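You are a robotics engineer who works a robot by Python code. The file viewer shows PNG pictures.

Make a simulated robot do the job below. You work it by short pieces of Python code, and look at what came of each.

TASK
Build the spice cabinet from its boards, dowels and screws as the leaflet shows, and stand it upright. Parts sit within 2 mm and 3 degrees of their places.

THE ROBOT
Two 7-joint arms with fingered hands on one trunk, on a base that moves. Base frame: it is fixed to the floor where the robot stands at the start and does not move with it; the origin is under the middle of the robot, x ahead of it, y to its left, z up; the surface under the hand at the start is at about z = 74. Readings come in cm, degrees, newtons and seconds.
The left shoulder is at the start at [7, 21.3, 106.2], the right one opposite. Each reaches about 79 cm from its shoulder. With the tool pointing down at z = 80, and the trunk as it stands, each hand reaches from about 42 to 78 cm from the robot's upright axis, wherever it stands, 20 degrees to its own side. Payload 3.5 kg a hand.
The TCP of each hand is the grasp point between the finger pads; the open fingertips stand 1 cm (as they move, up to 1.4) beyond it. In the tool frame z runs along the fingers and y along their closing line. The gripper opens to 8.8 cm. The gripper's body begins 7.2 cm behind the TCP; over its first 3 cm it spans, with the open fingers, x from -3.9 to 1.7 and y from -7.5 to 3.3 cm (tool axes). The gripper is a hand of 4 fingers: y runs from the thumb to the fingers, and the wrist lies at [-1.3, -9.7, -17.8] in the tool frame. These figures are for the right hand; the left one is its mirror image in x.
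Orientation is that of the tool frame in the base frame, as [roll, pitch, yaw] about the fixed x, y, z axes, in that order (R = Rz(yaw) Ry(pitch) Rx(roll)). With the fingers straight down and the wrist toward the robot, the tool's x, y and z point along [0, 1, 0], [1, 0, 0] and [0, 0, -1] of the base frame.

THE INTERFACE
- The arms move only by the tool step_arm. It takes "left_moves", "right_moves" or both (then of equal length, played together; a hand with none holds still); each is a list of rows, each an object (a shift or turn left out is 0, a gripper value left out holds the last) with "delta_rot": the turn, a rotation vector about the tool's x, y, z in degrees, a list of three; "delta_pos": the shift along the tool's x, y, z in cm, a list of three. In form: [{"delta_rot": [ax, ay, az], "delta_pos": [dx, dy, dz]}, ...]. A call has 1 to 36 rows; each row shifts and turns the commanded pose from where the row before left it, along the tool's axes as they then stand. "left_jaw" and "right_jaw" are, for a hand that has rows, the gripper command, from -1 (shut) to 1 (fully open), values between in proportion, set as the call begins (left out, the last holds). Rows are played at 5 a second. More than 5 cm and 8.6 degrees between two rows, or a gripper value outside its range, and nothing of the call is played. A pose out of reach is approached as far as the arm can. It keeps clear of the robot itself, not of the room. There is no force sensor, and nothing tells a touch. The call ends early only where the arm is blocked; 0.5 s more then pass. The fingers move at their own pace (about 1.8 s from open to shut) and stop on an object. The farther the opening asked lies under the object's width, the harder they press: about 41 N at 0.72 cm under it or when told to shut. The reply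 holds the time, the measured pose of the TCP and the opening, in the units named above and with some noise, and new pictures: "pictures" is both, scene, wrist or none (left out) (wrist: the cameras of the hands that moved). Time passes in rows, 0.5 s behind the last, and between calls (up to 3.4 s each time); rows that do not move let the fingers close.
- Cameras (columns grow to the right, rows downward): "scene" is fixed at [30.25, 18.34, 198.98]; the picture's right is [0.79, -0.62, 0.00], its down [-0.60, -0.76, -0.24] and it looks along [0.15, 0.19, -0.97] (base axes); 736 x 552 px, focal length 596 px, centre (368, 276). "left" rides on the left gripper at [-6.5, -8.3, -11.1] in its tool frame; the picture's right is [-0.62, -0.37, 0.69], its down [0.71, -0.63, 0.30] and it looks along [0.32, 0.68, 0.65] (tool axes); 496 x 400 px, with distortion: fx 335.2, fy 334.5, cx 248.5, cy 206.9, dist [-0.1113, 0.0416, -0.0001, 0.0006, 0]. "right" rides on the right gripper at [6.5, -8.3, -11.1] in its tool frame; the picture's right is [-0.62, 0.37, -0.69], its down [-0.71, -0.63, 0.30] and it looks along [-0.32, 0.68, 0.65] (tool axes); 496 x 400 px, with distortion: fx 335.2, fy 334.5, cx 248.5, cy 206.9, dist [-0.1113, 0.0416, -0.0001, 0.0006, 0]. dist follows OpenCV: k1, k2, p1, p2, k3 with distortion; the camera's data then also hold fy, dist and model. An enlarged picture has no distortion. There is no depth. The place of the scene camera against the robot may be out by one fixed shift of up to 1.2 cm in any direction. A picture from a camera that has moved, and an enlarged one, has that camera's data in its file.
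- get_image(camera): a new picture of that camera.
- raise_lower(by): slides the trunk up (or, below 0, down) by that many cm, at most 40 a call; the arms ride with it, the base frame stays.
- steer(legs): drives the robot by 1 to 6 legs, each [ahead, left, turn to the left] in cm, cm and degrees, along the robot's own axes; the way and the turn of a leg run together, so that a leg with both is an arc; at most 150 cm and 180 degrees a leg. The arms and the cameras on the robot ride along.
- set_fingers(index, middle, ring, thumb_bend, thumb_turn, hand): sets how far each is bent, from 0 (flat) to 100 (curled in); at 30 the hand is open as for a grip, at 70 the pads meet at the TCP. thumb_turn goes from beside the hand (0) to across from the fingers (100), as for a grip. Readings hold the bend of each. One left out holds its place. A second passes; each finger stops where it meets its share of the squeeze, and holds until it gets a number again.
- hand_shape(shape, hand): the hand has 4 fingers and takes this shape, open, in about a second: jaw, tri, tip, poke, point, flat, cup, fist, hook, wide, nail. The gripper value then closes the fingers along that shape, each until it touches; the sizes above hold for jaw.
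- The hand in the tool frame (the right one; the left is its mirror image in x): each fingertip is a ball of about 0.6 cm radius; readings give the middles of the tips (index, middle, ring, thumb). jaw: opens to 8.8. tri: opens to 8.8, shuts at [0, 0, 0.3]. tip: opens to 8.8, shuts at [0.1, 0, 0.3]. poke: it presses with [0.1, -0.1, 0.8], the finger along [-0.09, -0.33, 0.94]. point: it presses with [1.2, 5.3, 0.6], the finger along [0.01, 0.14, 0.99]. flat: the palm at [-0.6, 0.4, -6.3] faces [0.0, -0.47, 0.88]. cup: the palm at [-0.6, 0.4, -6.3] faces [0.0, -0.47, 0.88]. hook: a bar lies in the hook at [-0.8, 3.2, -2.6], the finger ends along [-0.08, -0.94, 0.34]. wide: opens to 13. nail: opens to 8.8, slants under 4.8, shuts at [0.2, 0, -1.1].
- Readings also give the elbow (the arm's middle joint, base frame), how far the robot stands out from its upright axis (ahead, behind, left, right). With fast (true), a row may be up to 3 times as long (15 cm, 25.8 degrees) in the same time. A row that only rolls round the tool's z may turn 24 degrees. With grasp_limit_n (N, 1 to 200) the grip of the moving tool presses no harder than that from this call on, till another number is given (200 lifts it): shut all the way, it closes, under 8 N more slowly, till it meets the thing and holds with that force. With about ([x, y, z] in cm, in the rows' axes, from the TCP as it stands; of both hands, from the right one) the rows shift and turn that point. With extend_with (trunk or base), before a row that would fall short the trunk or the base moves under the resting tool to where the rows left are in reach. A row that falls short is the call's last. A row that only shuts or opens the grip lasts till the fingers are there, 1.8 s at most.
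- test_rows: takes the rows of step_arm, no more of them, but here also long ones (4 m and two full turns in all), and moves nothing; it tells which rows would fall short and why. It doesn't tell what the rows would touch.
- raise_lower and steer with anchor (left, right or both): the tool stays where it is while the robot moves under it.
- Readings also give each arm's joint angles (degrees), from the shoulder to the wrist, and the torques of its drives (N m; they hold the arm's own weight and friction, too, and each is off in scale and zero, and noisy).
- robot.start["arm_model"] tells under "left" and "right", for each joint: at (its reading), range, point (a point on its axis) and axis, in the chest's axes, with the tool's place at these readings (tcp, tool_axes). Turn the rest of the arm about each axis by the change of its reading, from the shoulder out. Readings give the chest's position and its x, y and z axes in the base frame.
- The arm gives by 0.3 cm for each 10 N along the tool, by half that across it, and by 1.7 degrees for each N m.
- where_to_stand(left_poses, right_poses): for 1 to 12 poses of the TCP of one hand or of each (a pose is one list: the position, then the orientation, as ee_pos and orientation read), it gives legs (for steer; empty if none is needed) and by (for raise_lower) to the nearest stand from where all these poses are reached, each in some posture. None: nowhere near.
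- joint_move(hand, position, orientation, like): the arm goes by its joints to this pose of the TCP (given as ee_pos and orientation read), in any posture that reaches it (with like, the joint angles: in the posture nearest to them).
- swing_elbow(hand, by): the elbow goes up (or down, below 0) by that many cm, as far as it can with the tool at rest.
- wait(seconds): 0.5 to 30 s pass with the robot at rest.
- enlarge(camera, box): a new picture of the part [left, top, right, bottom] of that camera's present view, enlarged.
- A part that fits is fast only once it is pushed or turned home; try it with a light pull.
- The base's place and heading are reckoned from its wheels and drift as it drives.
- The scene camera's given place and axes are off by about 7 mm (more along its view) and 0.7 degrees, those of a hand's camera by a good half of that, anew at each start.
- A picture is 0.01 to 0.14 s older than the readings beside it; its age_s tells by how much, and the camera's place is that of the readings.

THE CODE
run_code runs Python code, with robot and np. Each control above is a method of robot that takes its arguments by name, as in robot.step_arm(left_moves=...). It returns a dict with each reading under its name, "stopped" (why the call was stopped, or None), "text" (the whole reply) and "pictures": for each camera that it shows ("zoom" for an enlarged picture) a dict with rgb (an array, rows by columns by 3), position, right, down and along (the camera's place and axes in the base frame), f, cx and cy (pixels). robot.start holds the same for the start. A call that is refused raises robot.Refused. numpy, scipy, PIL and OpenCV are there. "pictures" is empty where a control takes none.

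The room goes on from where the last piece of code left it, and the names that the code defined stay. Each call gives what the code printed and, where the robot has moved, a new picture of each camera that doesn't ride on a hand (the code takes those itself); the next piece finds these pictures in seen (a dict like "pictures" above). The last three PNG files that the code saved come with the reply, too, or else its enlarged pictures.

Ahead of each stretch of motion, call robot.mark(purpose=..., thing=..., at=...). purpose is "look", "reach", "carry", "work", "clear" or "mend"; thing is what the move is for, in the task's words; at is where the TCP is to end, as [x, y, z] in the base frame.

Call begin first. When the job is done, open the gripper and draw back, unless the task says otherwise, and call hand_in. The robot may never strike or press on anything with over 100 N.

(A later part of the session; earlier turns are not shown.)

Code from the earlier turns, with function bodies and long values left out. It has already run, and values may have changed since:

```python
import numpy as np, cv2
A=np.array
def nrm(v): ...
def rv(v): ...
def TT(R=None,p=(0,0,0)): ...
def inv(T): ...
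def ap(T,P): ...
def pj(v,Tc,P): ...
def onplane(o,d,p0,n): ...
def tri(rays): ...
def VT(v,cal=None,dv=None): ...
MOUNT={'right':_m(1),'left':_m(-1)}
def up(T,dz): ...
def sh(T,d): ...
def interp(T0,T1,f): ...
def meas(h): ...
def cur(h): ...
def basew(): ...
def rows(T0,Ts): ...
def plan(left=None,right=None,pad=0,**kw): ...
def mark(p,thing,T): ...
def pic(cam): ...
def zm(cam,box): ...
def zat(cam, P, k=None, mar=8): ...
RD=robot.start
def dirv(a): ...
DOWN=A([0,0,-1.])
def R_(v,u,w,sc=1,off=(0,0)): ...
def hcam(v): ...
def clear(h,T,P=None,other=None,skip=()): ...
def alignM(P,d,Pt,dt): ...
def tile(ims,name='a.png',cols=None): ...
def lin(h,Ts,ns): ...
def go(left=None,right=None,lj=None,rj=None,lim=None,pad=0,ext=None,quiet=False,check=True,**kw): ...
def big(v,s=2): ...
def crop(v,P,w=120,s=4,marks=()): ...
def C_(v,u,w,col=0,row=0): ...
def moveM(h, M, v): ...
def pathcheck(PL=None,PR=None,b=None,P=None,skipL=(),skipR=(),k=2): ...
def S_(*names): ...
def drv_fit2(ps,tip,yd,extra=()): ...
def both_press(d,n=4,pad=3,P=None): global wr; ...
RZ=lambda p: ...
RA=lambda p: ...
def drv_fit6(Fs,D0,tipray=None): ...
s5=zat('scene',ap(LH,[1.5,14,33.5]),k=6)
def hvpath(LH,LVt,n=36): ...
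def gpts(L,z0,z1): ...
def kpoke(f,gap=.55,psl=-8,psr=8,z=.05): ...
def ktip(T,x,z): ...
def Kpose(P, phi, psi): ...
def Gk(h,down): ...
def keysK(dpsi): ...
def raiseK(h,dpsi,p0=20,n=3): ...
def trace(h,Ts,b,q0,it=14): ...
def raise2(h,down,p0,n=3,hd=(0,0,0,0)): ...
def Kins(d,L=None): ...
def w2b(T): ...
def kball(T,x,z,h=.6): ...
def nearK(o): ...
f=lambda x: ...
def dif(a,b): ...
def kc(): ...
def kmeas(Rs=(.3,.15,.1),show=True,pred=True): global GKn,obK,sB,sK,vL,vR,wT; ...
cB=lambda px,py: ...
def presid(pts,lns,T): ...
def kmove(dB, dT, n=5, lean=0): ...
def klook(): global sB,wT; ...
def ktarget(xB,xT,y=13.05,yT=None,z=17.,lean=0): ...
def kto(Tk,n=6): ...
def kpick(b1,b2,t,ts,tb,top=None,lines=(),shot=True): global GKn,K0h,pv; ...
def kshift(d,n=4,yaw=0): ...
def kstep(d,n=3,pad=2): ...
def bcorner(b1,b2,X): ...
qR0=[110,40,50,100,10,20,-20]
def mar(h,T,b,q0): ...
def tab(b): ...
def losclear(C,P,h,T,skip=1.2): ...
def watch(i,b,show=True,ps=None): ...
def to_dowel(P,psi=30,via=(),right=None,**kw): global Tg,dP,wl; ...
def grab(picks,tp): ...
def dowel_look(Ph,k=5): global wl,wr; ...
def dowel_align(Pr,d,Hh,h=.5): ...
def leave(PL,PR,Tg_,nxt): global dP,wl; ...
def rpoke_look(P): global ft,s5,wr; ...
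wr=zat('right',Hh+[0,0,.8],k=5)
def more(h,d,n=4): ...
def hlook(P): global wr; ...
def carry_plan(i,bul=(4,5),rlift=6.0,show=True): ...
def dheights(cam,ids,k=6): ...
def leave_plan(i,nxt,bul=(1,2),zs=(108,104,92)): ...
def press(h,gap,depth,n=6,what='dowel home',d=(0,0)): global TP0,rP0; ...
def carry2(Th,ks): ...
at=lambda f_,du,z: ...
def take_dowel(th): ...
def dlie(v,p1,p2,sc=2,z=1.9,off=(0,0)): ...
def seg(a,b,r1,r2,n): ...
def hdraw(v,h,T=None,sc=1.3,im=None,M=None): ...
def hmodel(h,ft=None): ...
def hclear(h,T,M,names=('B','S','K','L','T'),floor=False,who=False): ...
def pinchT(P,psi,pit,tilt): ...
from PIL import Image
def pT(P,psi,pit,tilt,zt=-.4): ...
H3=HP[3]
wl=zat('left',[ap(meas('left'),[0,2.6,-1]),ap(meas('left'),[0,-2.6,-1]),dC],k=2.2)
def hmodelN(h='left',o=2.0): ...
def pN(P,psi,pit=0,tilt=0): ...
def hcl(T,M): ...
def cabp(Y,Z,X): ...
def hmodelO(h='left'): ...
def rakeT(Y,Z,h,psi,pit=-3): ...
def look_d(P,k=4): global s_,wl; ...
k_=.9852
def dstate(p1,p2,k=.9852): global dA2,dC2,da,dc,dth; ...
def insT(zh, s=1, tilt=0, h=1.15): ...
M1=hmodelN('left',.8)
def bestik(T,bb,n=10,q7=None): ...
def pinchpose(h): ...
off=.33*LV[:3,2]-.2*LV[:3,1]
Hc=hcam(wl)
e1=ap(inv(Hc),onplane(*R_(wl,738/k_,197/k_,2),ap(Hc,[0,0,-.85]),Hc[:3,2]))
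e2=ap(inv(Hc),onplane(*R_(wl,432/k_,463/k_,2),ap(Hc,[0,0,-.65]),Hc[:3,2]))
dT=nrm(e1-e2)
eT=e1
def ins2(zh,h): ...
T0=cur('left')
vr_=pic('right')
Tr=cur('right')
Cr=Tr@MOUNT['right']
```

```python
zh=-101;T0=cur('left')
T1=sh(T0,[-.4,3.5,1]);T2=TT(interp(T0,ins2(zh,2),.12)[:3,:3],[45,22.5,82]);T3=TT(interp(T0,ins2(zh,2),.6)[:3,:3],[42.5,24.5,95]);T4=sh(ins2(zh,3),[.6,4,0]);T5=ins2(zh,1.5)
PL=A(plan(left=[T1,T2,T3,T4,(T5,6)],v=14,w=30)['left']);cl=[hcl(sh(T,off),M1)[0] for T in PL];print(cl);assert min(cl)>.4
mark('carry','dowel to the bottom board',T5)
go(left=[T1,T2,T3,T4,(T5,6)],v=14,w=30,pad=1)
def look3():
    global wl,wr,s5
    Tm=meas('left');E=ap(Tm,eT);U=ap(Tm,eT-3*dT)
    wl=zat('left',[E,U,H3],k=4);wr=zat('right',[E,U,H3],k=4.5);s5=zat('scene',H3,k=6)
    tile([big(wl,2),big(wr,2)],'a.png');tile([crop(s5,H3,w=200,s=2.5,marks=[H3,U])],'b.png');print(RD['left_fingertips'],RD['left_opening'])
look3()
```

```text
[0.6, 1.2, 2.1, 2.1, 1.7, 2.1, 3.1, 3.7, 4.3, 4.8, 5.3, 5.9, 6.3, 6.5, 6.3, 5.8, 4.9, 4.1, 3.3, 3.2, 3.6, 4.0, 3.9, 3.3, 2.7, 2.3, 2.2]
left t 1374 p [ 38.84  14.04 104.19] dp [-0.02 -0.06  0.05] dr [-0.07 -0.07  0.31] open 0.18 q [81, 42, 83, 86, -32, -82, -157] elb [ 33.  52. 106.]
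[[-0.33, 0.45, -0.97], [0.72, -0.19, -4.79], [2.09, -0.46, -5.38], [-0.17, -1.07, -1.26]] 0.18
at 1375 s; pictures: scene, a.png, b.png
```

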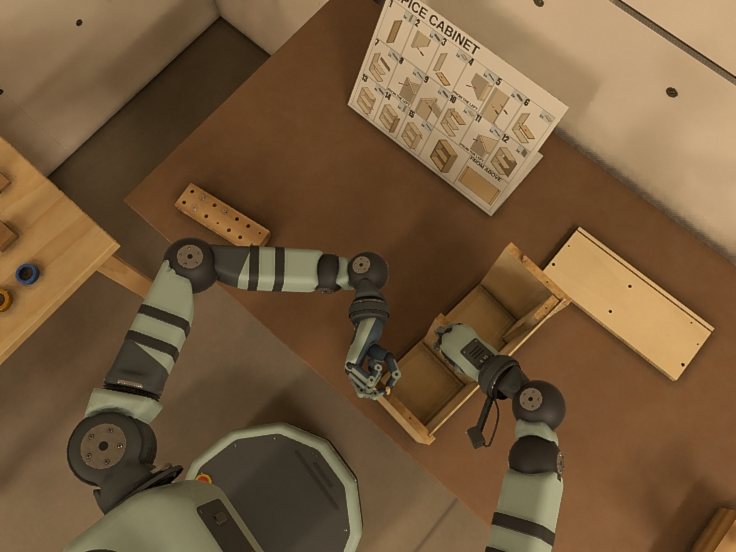

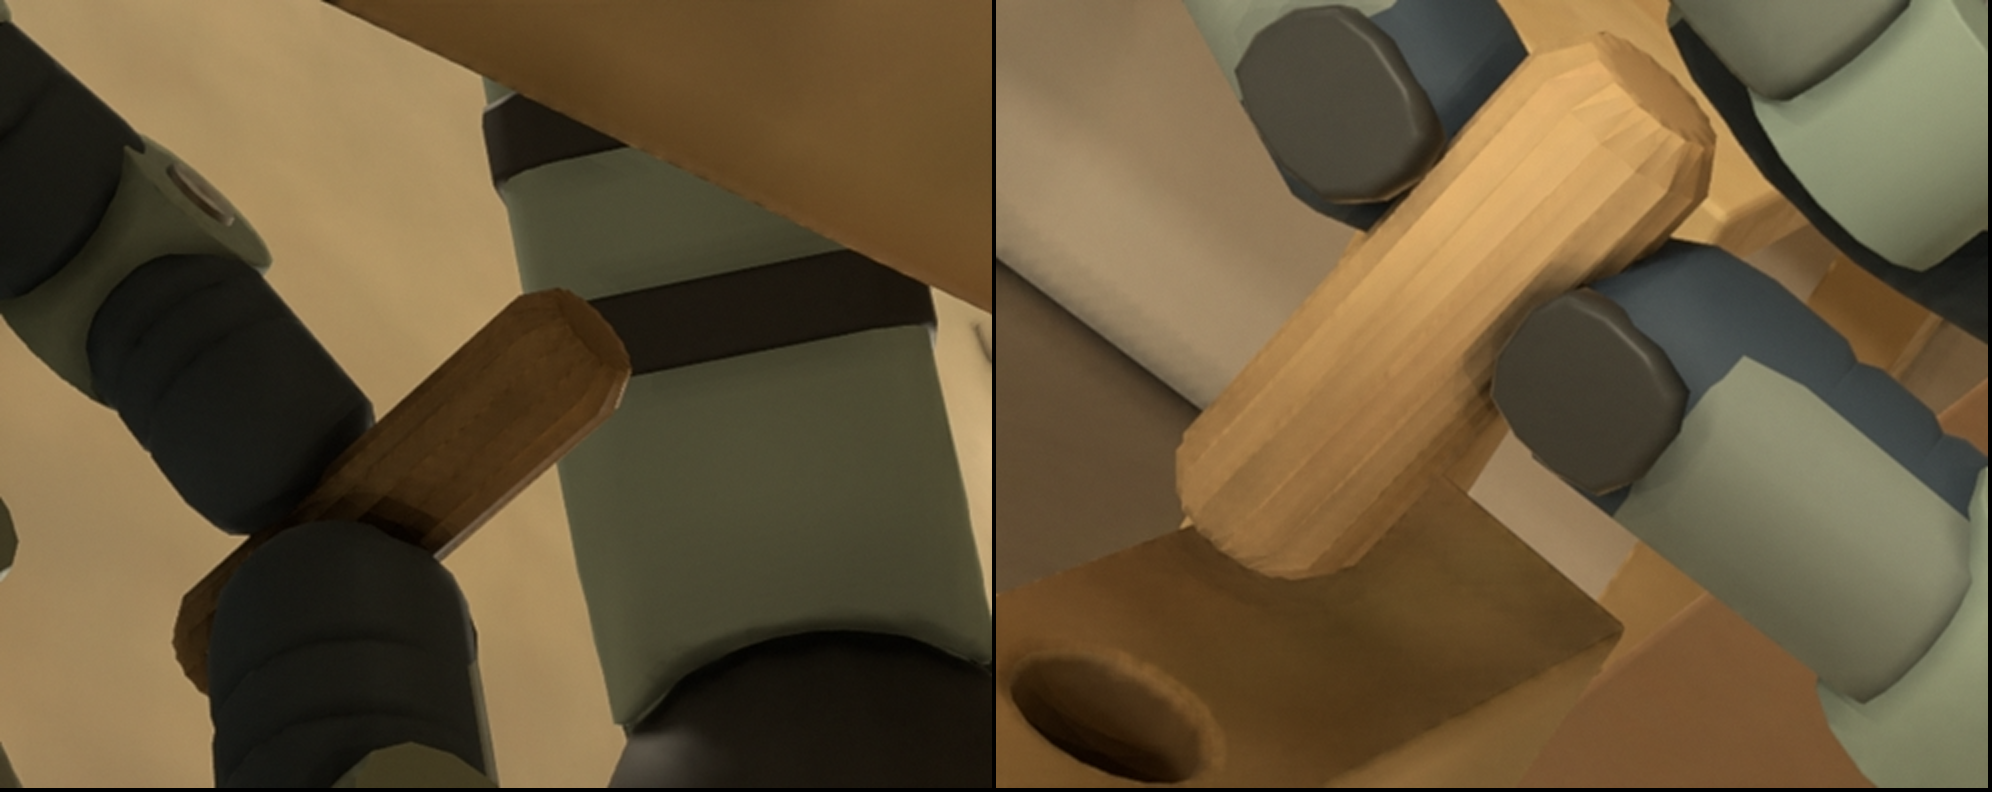

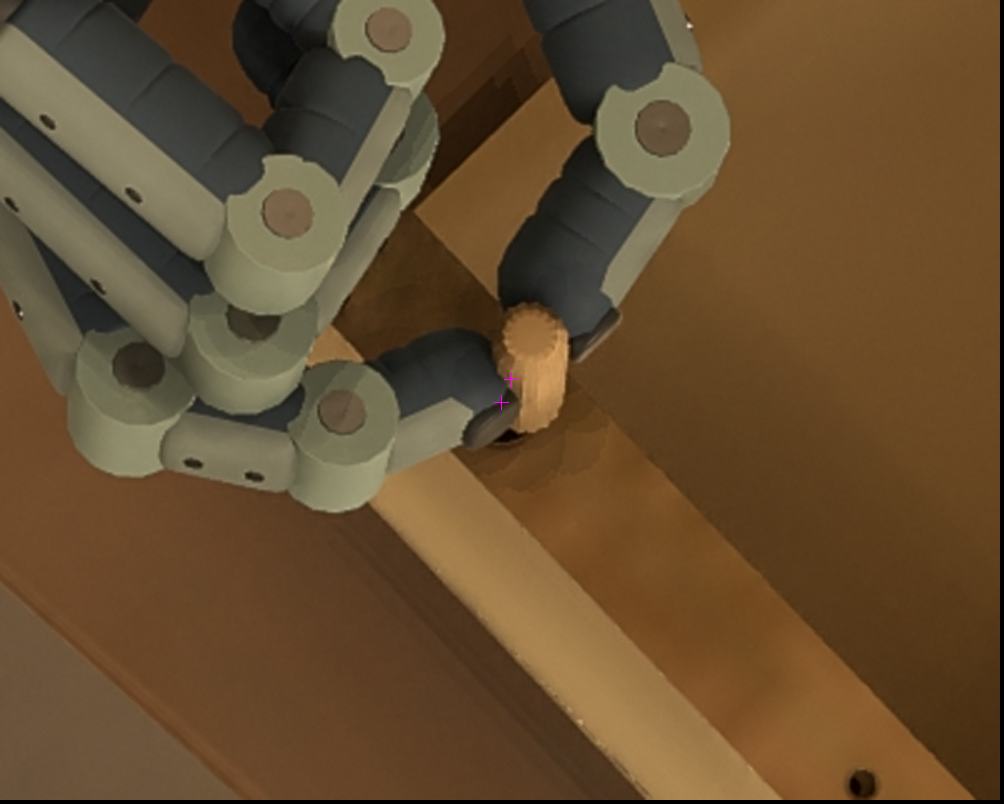

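```python
S_('C_','crop')
RL=lambda p:R_(wl,*p,2);RR=lambda p:R_(wr,p[0]-996,p[1],2);RS=lambda p:C_(s5,*p)
def midplane(R,u,l):
    a=nrm(np.cross(R(u[0])[1],R(u[1])[1]));b=nrm(np.cross(R(l[0])[1],R(l[1])[1]));return nrm(a+b)
nl=midplane(RL,[(300,500),(520,296)],[(440,556),(620,405)]);nr=midplane(RR,[(1530,58),(1185,430)],[(1708,200),(1350,563)])
d=nrm(np.cross(nl,nr));d*=-np.sign(d[2]);print('planes angle',np.degrees(np.arccos(abs(nl@nr))),'d',d.round(3))
U,e=tri([RR((1657,88)),RS((531,331))]);Lr,e2=tri([RR((1267,497)),RS((536,400))]);print('top',(U-H3).round(2),e,'lowrim',(Lr-H3).round(2),e2,'d',nrm(Lr-U).round(3),np.linalg.norm(Lr-U))
Lr2,e=tri([RR((1267,497)),RL((570,350))]);print('lowrim L/R',(Lr2-H3).round(2),e)
Hr=onplane(*RR((1110,718)),H3,[0,0,1]);print('hole by right',(Hr-H3).round(2))
Tm=meas('left');print('model end',(ap(Tm,eT)-H3).round(2),(Tm[:3,:3]@dT).round(3))
Image.fromarray(big(s5,1.6)).save('a.png')
```

```text
(v, u, w, col=0, row=0)
planes angle 56.58495781207421 d [-0.125 -0.107 -0.986]
top [0.27 0.05 4.44] [0.22146132819059489, 0.2214613281905961] lowrim [-0.05 -0.38  1.77] [0.21430625658090802, 0.2143062565809029] d [-0.118 -0.157 -0.98 ] 2.725929490582178
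lowrim L/R [-0.29 -0.27  1.71] [0.06556896915794613, 0.06556896915796573]
hole by right [-0.38 -0.26  0.  ]
model end [-0.03 -0.06  1.55] [ 0.001 -0.001 -1.   ]
at 1375 s; pictures: a.png
```

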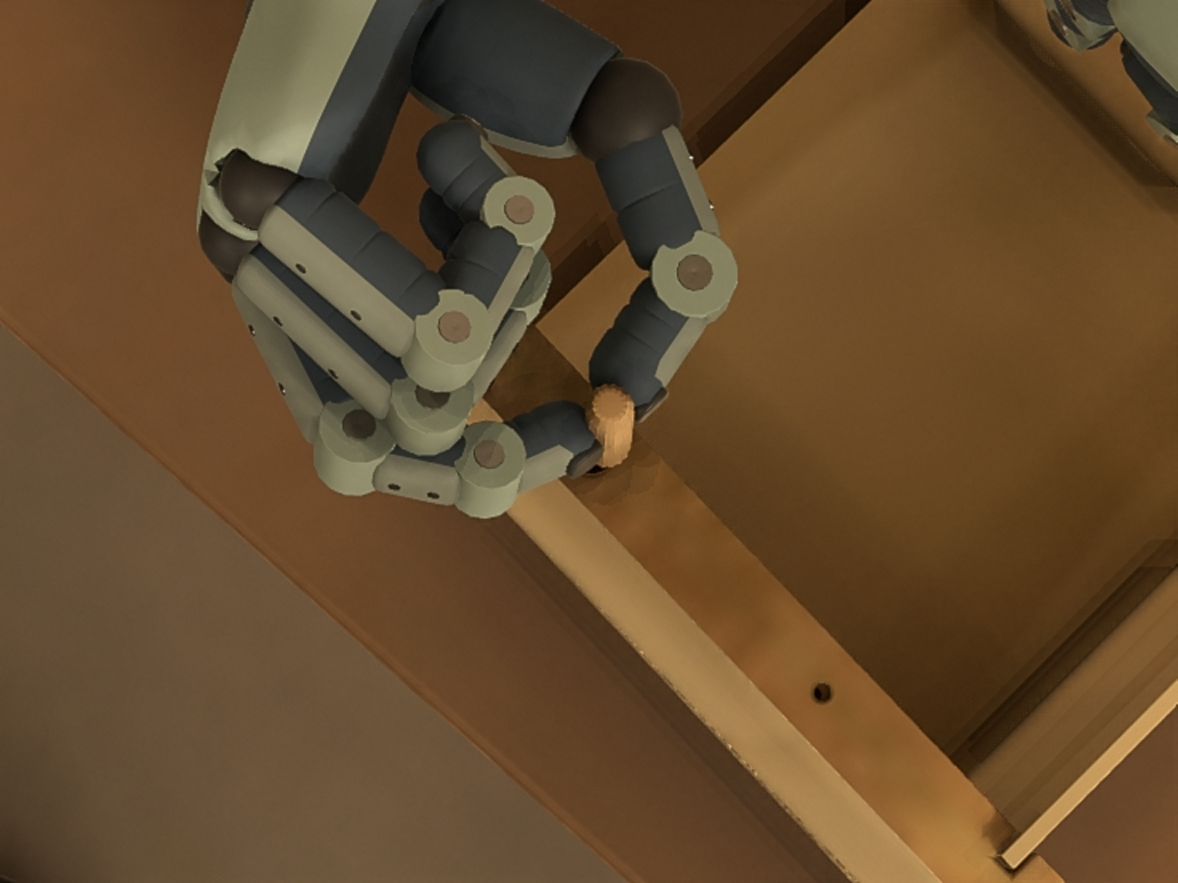

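```python
dR=H3-Hr
def RRs(p): o,dd=RR(p);return o+dR,dd
U,e=tri([RRs((1657,88)),RS((531,331))]);Lr,e2=tri([RRs((1267,497)),RS((536,400))]);print('top',(U-H3).round(2),e,'lowrim',(Lr-H3).round(2),e2,'d',nrm(Lr-U).round(3),np.linalg.norm(Lr-U))
dd=nrm(d+nrm(Lr-U));Lr=(Lr+U+2.8*dd)/2;print((Lr-H3).round(2),dd.round(3))
T1=moveM('left',alignM(Lr,dd,H3+[0,0,.6],DOWN),wl)
Hc=hcam(wl);dT=Hc[:3,:3].T@dd;eT=ap(inv(Hc),Lr+.18*dd);print(eT.round(2),dT.round(3),hcl(T1,M1),hcl(up(T1,-1.1),M1))
mark('carry','dowel to the bottom board',T1)
go(left=lin('left',[T1],[5]),pad=1);look3()
```

```text
top [0.48 0.1  4.5 ] [0.004471542364443111, 0.004471542364445412] lowrim [ 0.16 -0.32  1.85] [0.005921842730184757, 0.005921842730192772] d [-0.119 -0.155 -0.981] 2.70286649509902
[ 0.15 -0.29  1.8 ] [-0.122 -0.131 -0.984]
[-1.94 -0.73 -0.56] [-0.994 -0.064  0.089] (1.5, 'B', 49) (0.6, 'B', 49)
left t 1376 p [ 38.33  14.14 102.85] dp [-0.16 -0.01  0.05] dr [-0.19 -0.06 -0.21] open 0.18 q [95, 41, 65, 88, -38, -80, -157] elb [ 33.  51. 111.]
[[-0.33, 0.45, -0.97], [0.72, -0.19, -4.79], [2.09, -0.46, -5.38], [-0.17, -1.07, -1.26]] 0.18
at 1376 s; pictures: scene, a.png, b.png
```

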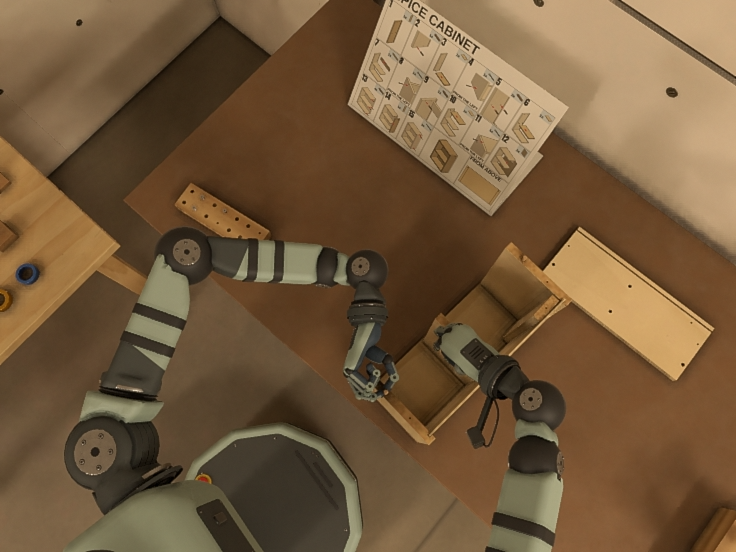

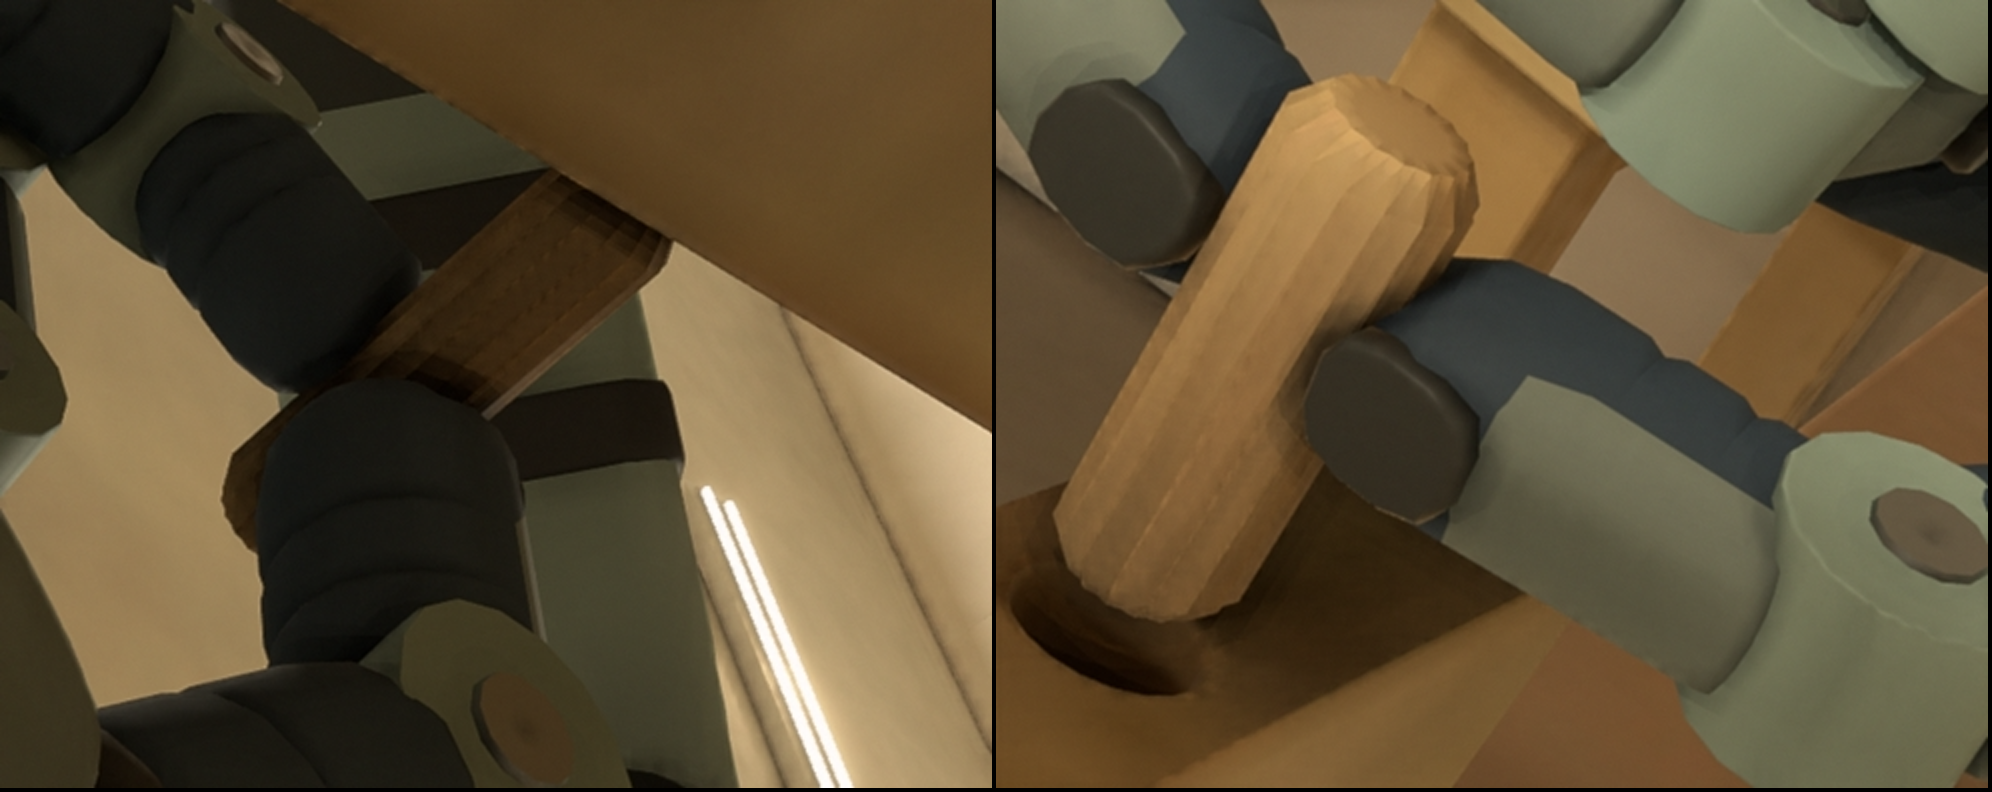

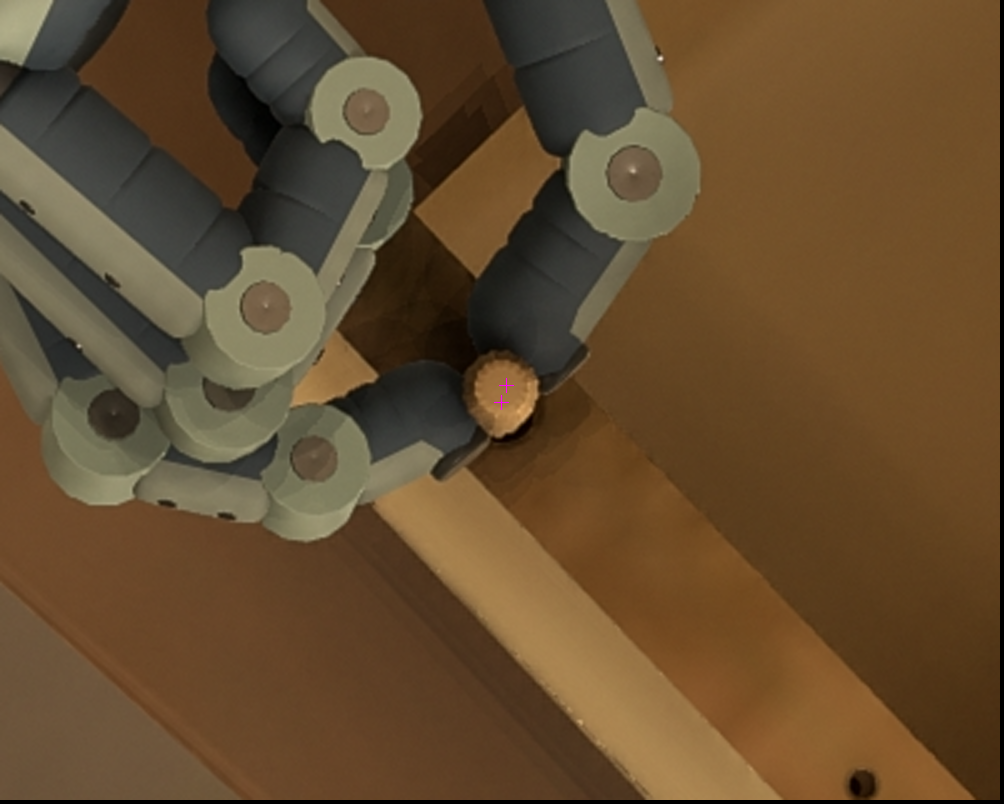

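```python
Hr=onplane(*RR((1108,632)),H3,[0,0,1]);Hs_=onplane(*RS((502,404)),H3,[0,0,1]);dR=Hs_-Hr;print((Hr-H3).round(2),(Hs_-H3).round(2))
U,e=tri([RRs((1398,123)),RS((502,386))]);Lr,e2=tri([RRs((1147,557)),RS((501,398))]);print('top',(U-Hs_).round(2),e,'lowrim',(Lr-Hs_).round(2),e2,'d',nrm(Lr-U).round(3),np.linalg.norm(Lr-U))
nl=midplane(RL,[(350,358),(552,170)],[(487,414),(662,267)]);nr=midplane(RR,[(1285,92),(1055,515)],[(1477,210),(1240,600)])
d=nrm(np.cross(nl,nr));d*=-np.sign(d[2]);print(d.round(3))
dd=nrm(d+nrm(Lr-U));dlt=Hs_-Lr
if np.hypot(*dlt[:2])<.25 and dd[2]<-.997:
    T1=moveM('left',alignM(Lr,dd,Hs_+[0,0,.35],DOWN),wl);mark('work','dowel into its hole',up(T1,-.9))
    go(left=lin('left',[T1,up(T1,-.9)],[2,5]),pad=1);look3()
```

```text
[-0.35 -0.31  0.  ] [-0.01 -0.02  0.  ]
top [-0.06  0.02  3.26] [0.004654191944640685, 0.004654191944650952] lowrim [-0.01  0.03  0.5 ] [0.020510738987353925, 0.02051073898735328] d [ 0.018  0.001 -1.   ] 2.759021736631798
[ 0.005  0.031 -0.999]
left t 1378 p [ 38.36  14.17 101.84] dp [-0.16  0.02  0.07] dr [ 0.08 -0.19  0.13] open 0.19 q [94, 40, 63, 86, -45, -79, -153] elb [ 34.  51. 111.]
[[-0.34, 0.51, -1.01], [0.72, -0.19, -4.79], [2.09, -0.46, -5.38], [-0.07, -1.09, -1.06]] 0.19
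at 1378 s; pictures: scene, a.png, b.png
```

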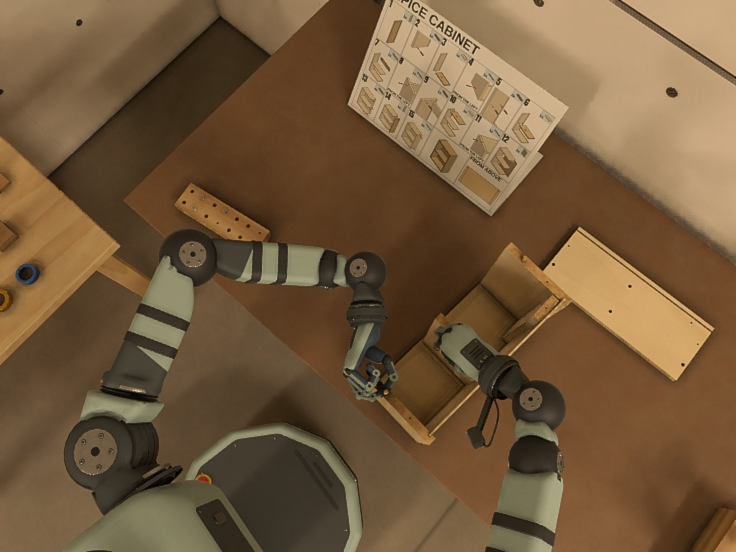

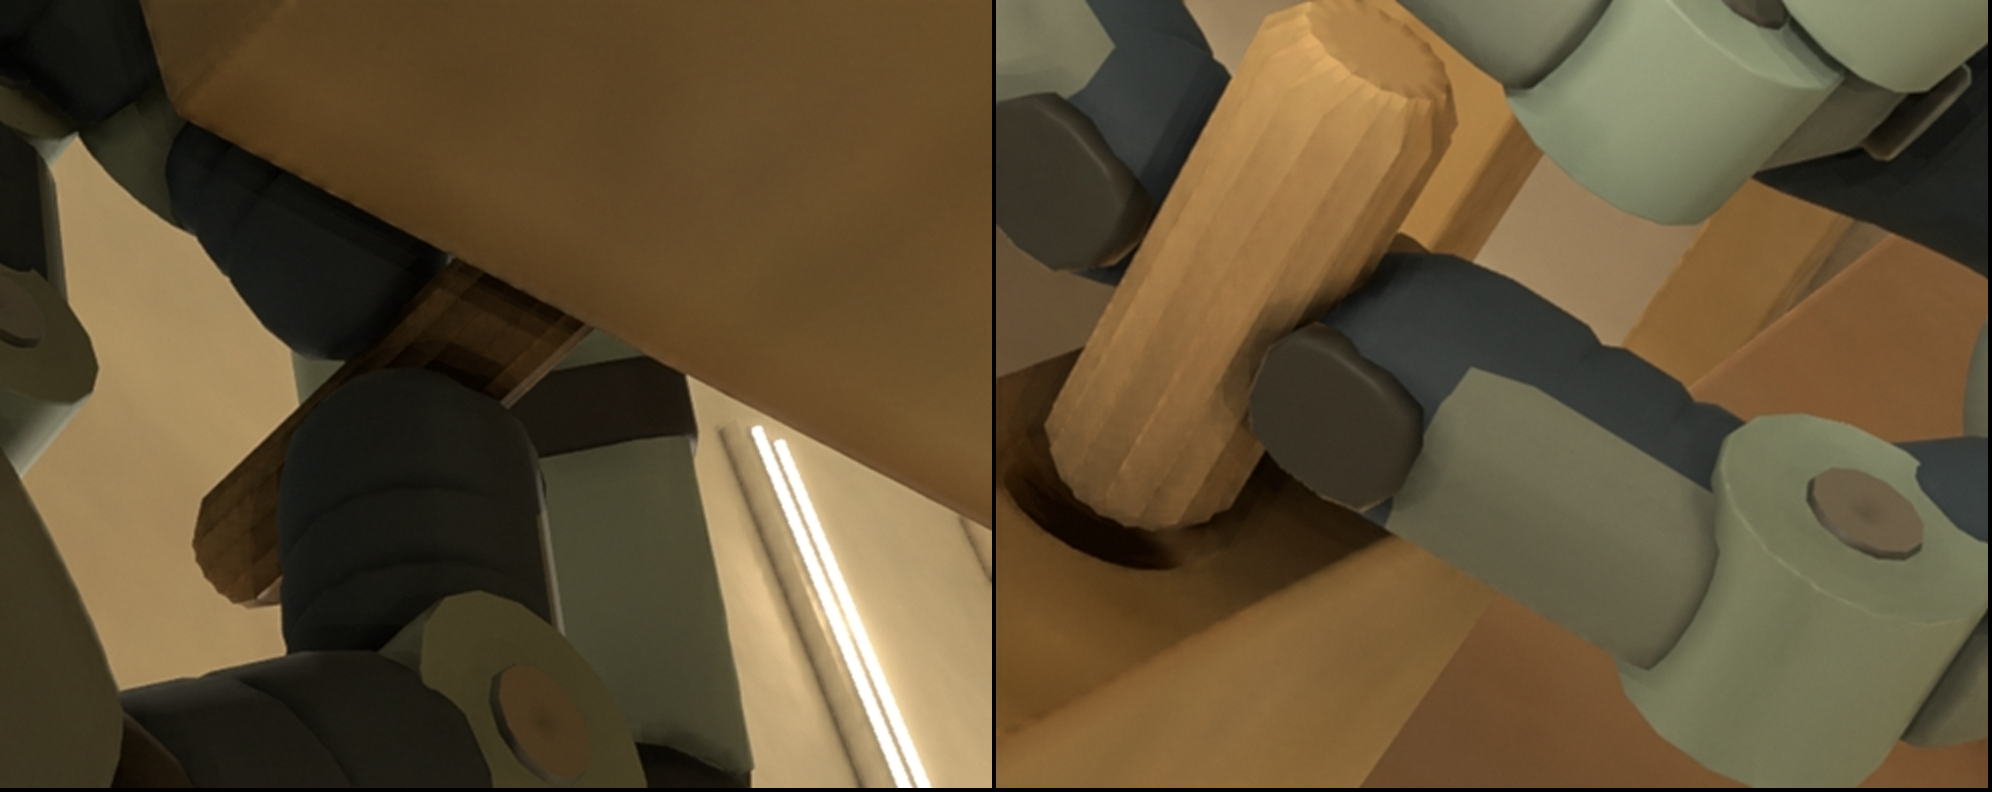

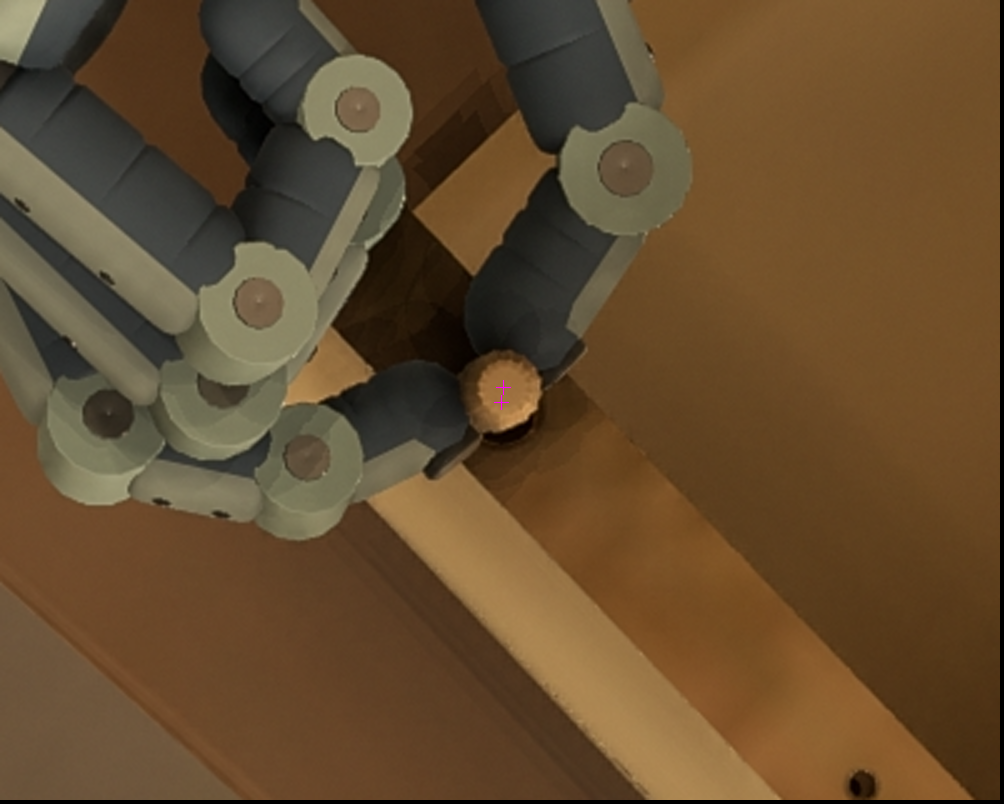

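```python
Hr=onplane(*RR((1100,510)),H3,[0,0,1]);Hs_=onplane(*RS((503,406)),H3,[0,0,1]);dR=Hs_-Hr;print((Hr-H3).round(2),(Hs_-H3).round(2))
U,e=tri([RRs((1378,48)),RS((508,386))]);Lr,e2=tri([RRs((1137,471)),RS((497,394))]);print('top',(U-Hs_).round(2),e,'lowrim',(Lr-Hs_).round(2),e2,'d',nrm(Lr-U).round(3),np.linalg.norm(Lr-U))
print('right only, on z=.18',(onplane(*RRs((1137,471)),H3+[0,0,.18],[0,0,1])-Hs_).round(2))
dlt=Hs_-Lr;dlt[2]=0
T0=cur('left');T1=sh(T0,dlt+[0,0,.3]);mark('mend','dowel over the hole',T1)
go(left=lin('left',[up(T0,.3),T1],[2,3]),pad=1)
def look2():
    global wr,s5
    wr=zat('right',H3+[0,0,1.],k=6);s5=zat('scene',H3,k=6)
    tile([crop(s5,H3,w=62,s=8,marks=[]),big(wr,2)],'a.png');print(RD['left_fingertips'],RD['left_opening'])
look2()
```

```text
[-0.36 -0.32  0.  ] [-0.02 -0.04  0.  ]
top [0.   0.   3.03] [0.008118375400221464, 0.008118375400227045] lowrim [0.03 0.12 0.23] [0.013913603145886393, 0.01391360314587838] d [ 0.009  0.041 -0.999] 2.802638171158273
right only, on z=.18 [-0.    0.18  0.18]
left t 1380 p [ 38.31  13.94 102.02] dp [-0.19 -0.1  -0.05] dr [ 0.25 -0.09  0.23] open 0.2 q [94, 40, 63, 86, -45, -79, -153] elb [ 34.  51. 110.]
[[-0.34, 0.51, -1.01], [0.72, -0.19, -4.79], [2.09, -0.46, -5.38], [-0.07, -1.09, -1.06]] 0.2
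at 1380 s; pictures: scene, a.png
```

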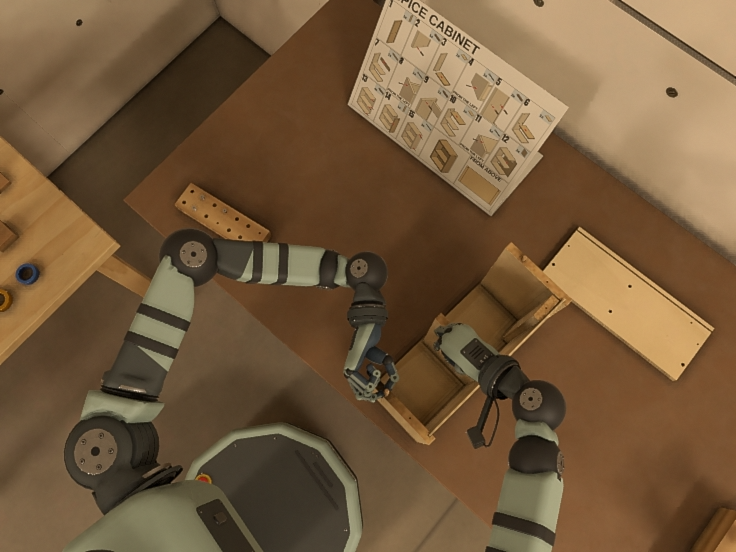

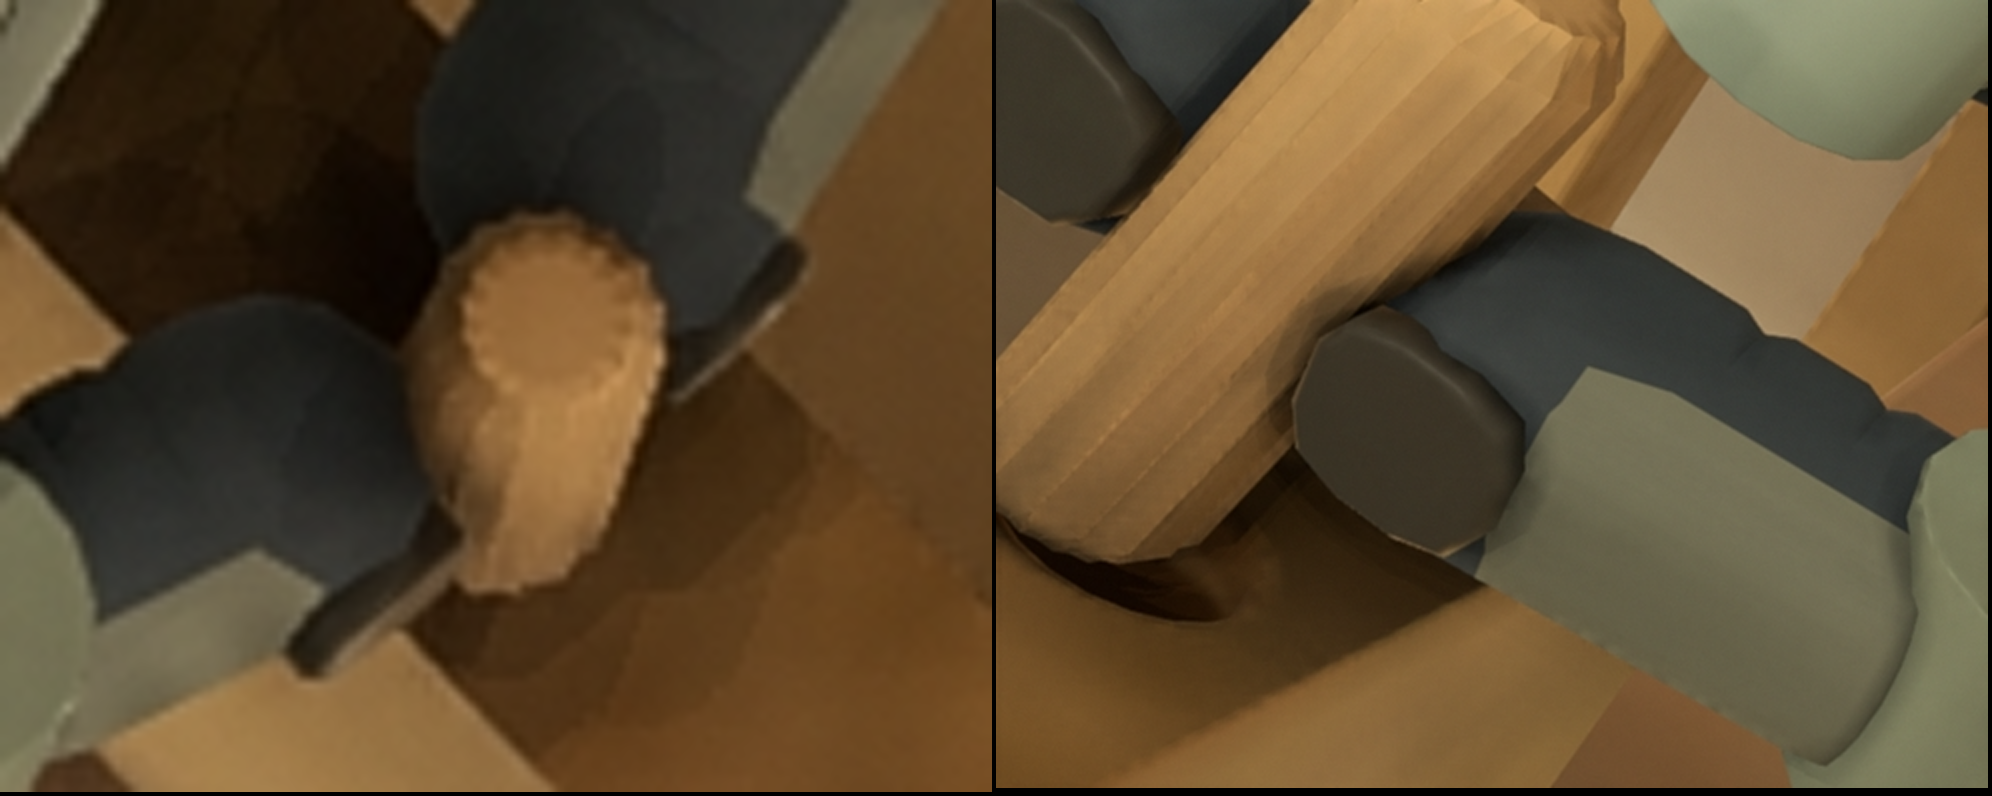

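```python
def look3():
    global wl,wr,s5
    Tm=meas('left');E=ap(Tm,eT);U=ap(Tm,eT-3*dT)
    wl=zat('left',[E,U,H3],k=4);wr=zm('right',[0,55,110,144]);s5=zat('scene',H3,k=6)
    tile([big(wl,2),big(wr,2)],'a.png');tile([crop(s5,H3,w=62,s=8,marks=[H3])],'b.png');print(RD['left_fingertips'],RD['left_opening'])
look3()
```

```text
[[-0.34, 0.51, -1.01], [0.72, -0.19, -4.79], [2.09, -0.46, -5.38], [-0.07, -1.09, -1.06]] 0.2
at 1380 s; pictures: a.png, b.png
```

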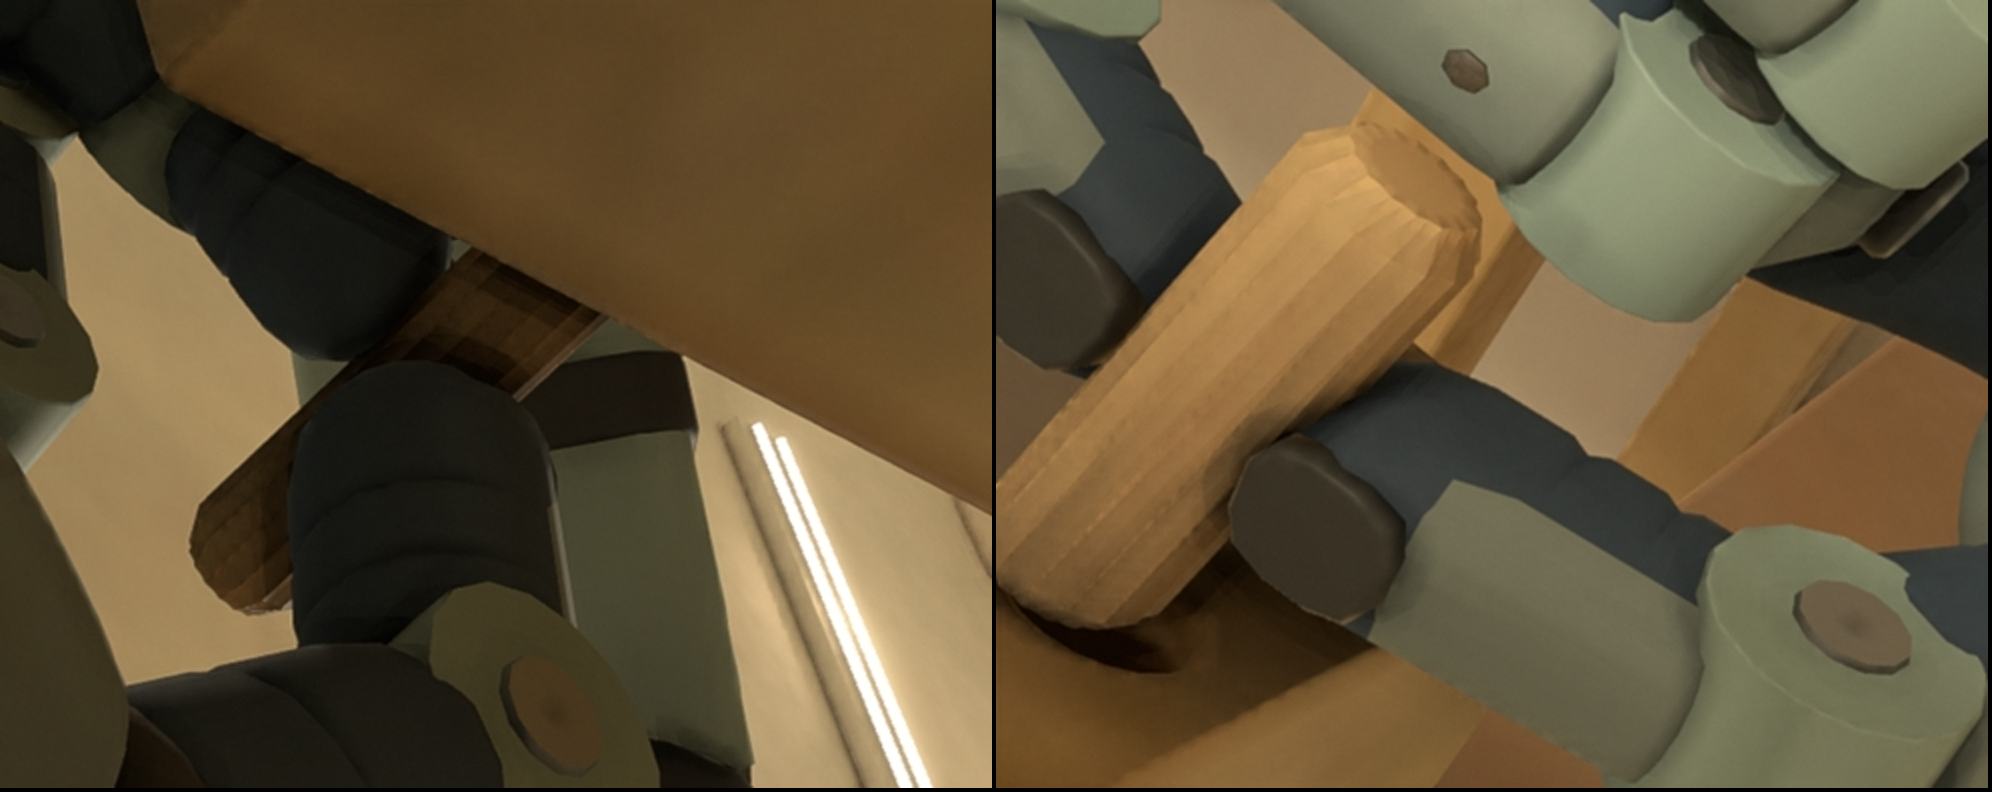

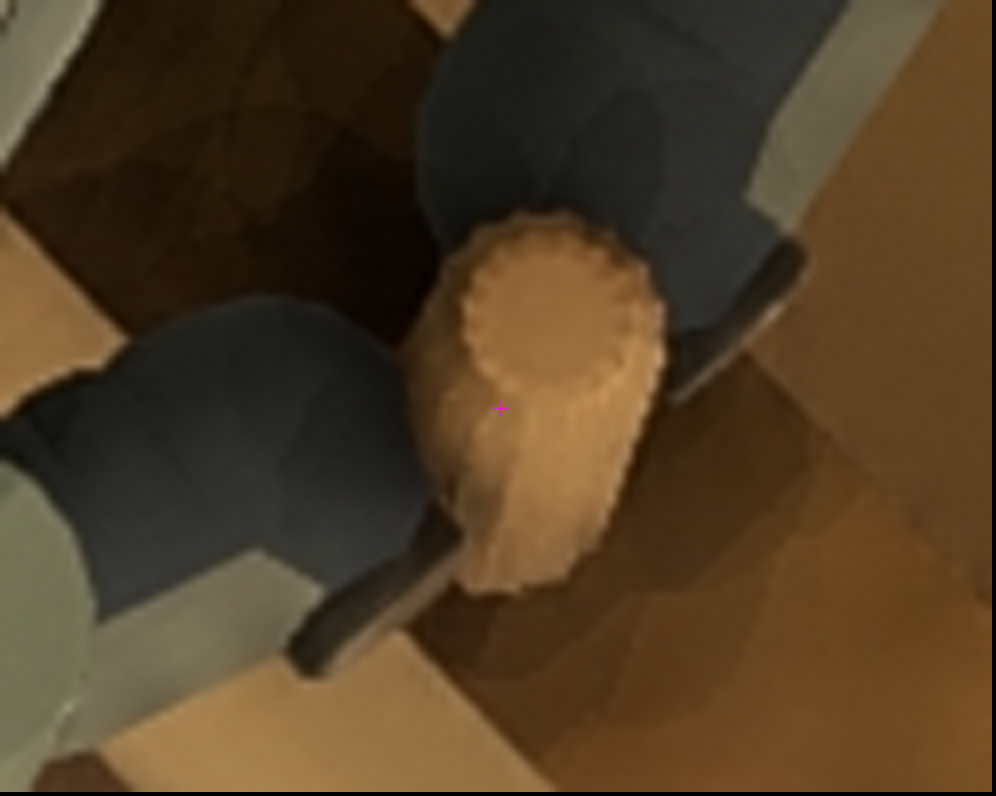

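```python
Hs_=H3+[-.02,-.04,0];dR=Hs_-(H3+[-.36,-.32,0])
def dmeas(top_r,top_s,ru,rl,lu=None,ll=None,low_s=None):
    global U,Lr,dd
    U,e=tri([RRs(top_r),RS(top_s)]);nr=midplane(RR,ru,rl);ds=[]
    if lu: d=nrm(np.cross(midplane(RL,lu,ll),nr));ds.append(d*-np.sign(d[2]))
    if low_s:
        o,r=RS(low_s);t=np.linspace(90,105,3001);Q=o+t[:,None]*r;Q=Q[t>np.linalg.norm(U-o)];q=Q[np.abs(np.linalg.norm(Q-U,axis=1)-2.8).argmin()];ds.append(nrm(q-U))
    dd=nrm(np.mean(ds,0));Lr=U+2.8*dd
    print('top',(U-Hs_).round(2),np.round(e[0],3),'dirs',np.round(ds,3).tolist(),'off right plane',np.round([x@nr for x in ds],3),'lowrim',(Lr-Hs_).round(2))
dmeas((1415,175),(548,315),[(1300,135),(1000,480)],[(1472,275),(1160,610)],[(205,500),(472,252)],[(290,598),(603,320)],(495,483))
T1=moveM('left',alignM(Lr,dd,Hs_+[0,0,.42],DOWN),wl);print(hcl(T1,M1),hcl(up(T1,-.75),M1),bestik(T1,basew(),5,-140),(T1[:3,3]-cur('left')[:3,3]).round(2))
print(robot.test_rows(left_moves=rows(cur('left'),lin('left',[T1],[5])))['text'][:100])
```

```text
top [0.15 0.02 3.07] 0.014 dirs [[-0.115, -0.062, -0.991], [-0.125, -0.05, -0.991]] off right plane [-0.     0.007] lowrim [-0.18 -0.13  0.29]
(1.1, 'B', 19) (0.5, 'B', 36) (np.float64(17.15370674427378), [103, 33, 46, 82, -67, -75, -142]) [0.05 0.07 0.03]
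every row is in reach
left fingertips at the last pose, as now bent (base frame): [[34.6, 21.2, 101.
at 1380 s; pictures: scene
```

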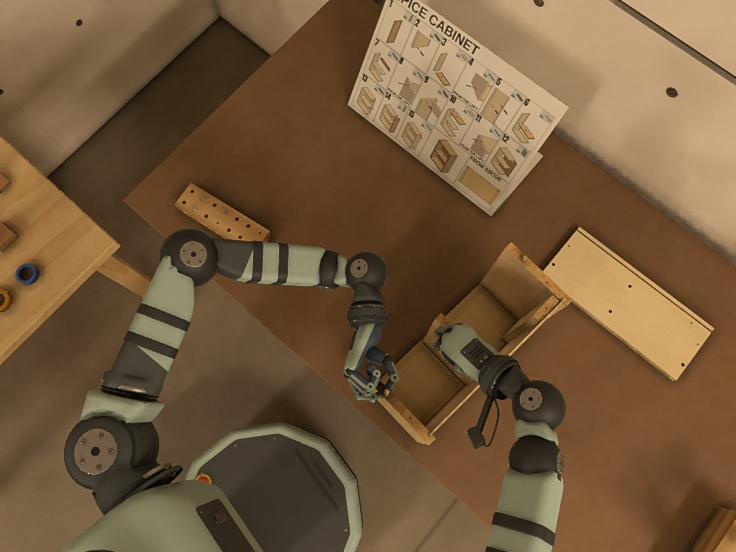

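```python
go(left=lin('left',[T1],[4]),pad=2);look3()
```

```text
left t 1381 p [ 38.43  14.09 102.09] dp [-0.11 -0.02 -0.01] dr [-0.27  0.04  0.23] open 0.2 q [104, 38, 52, 88, -45, -77, -158] elb [ 34.  50. 114.]
[[-0.34, 0.51, -1.01], [0.72, -0.19, -4.79], [2.09, -0.46, -5.38], [-0.23, -1.1, -1.05]] 0.2
at 1381 s; pictures: scene, a.png, b.png
```

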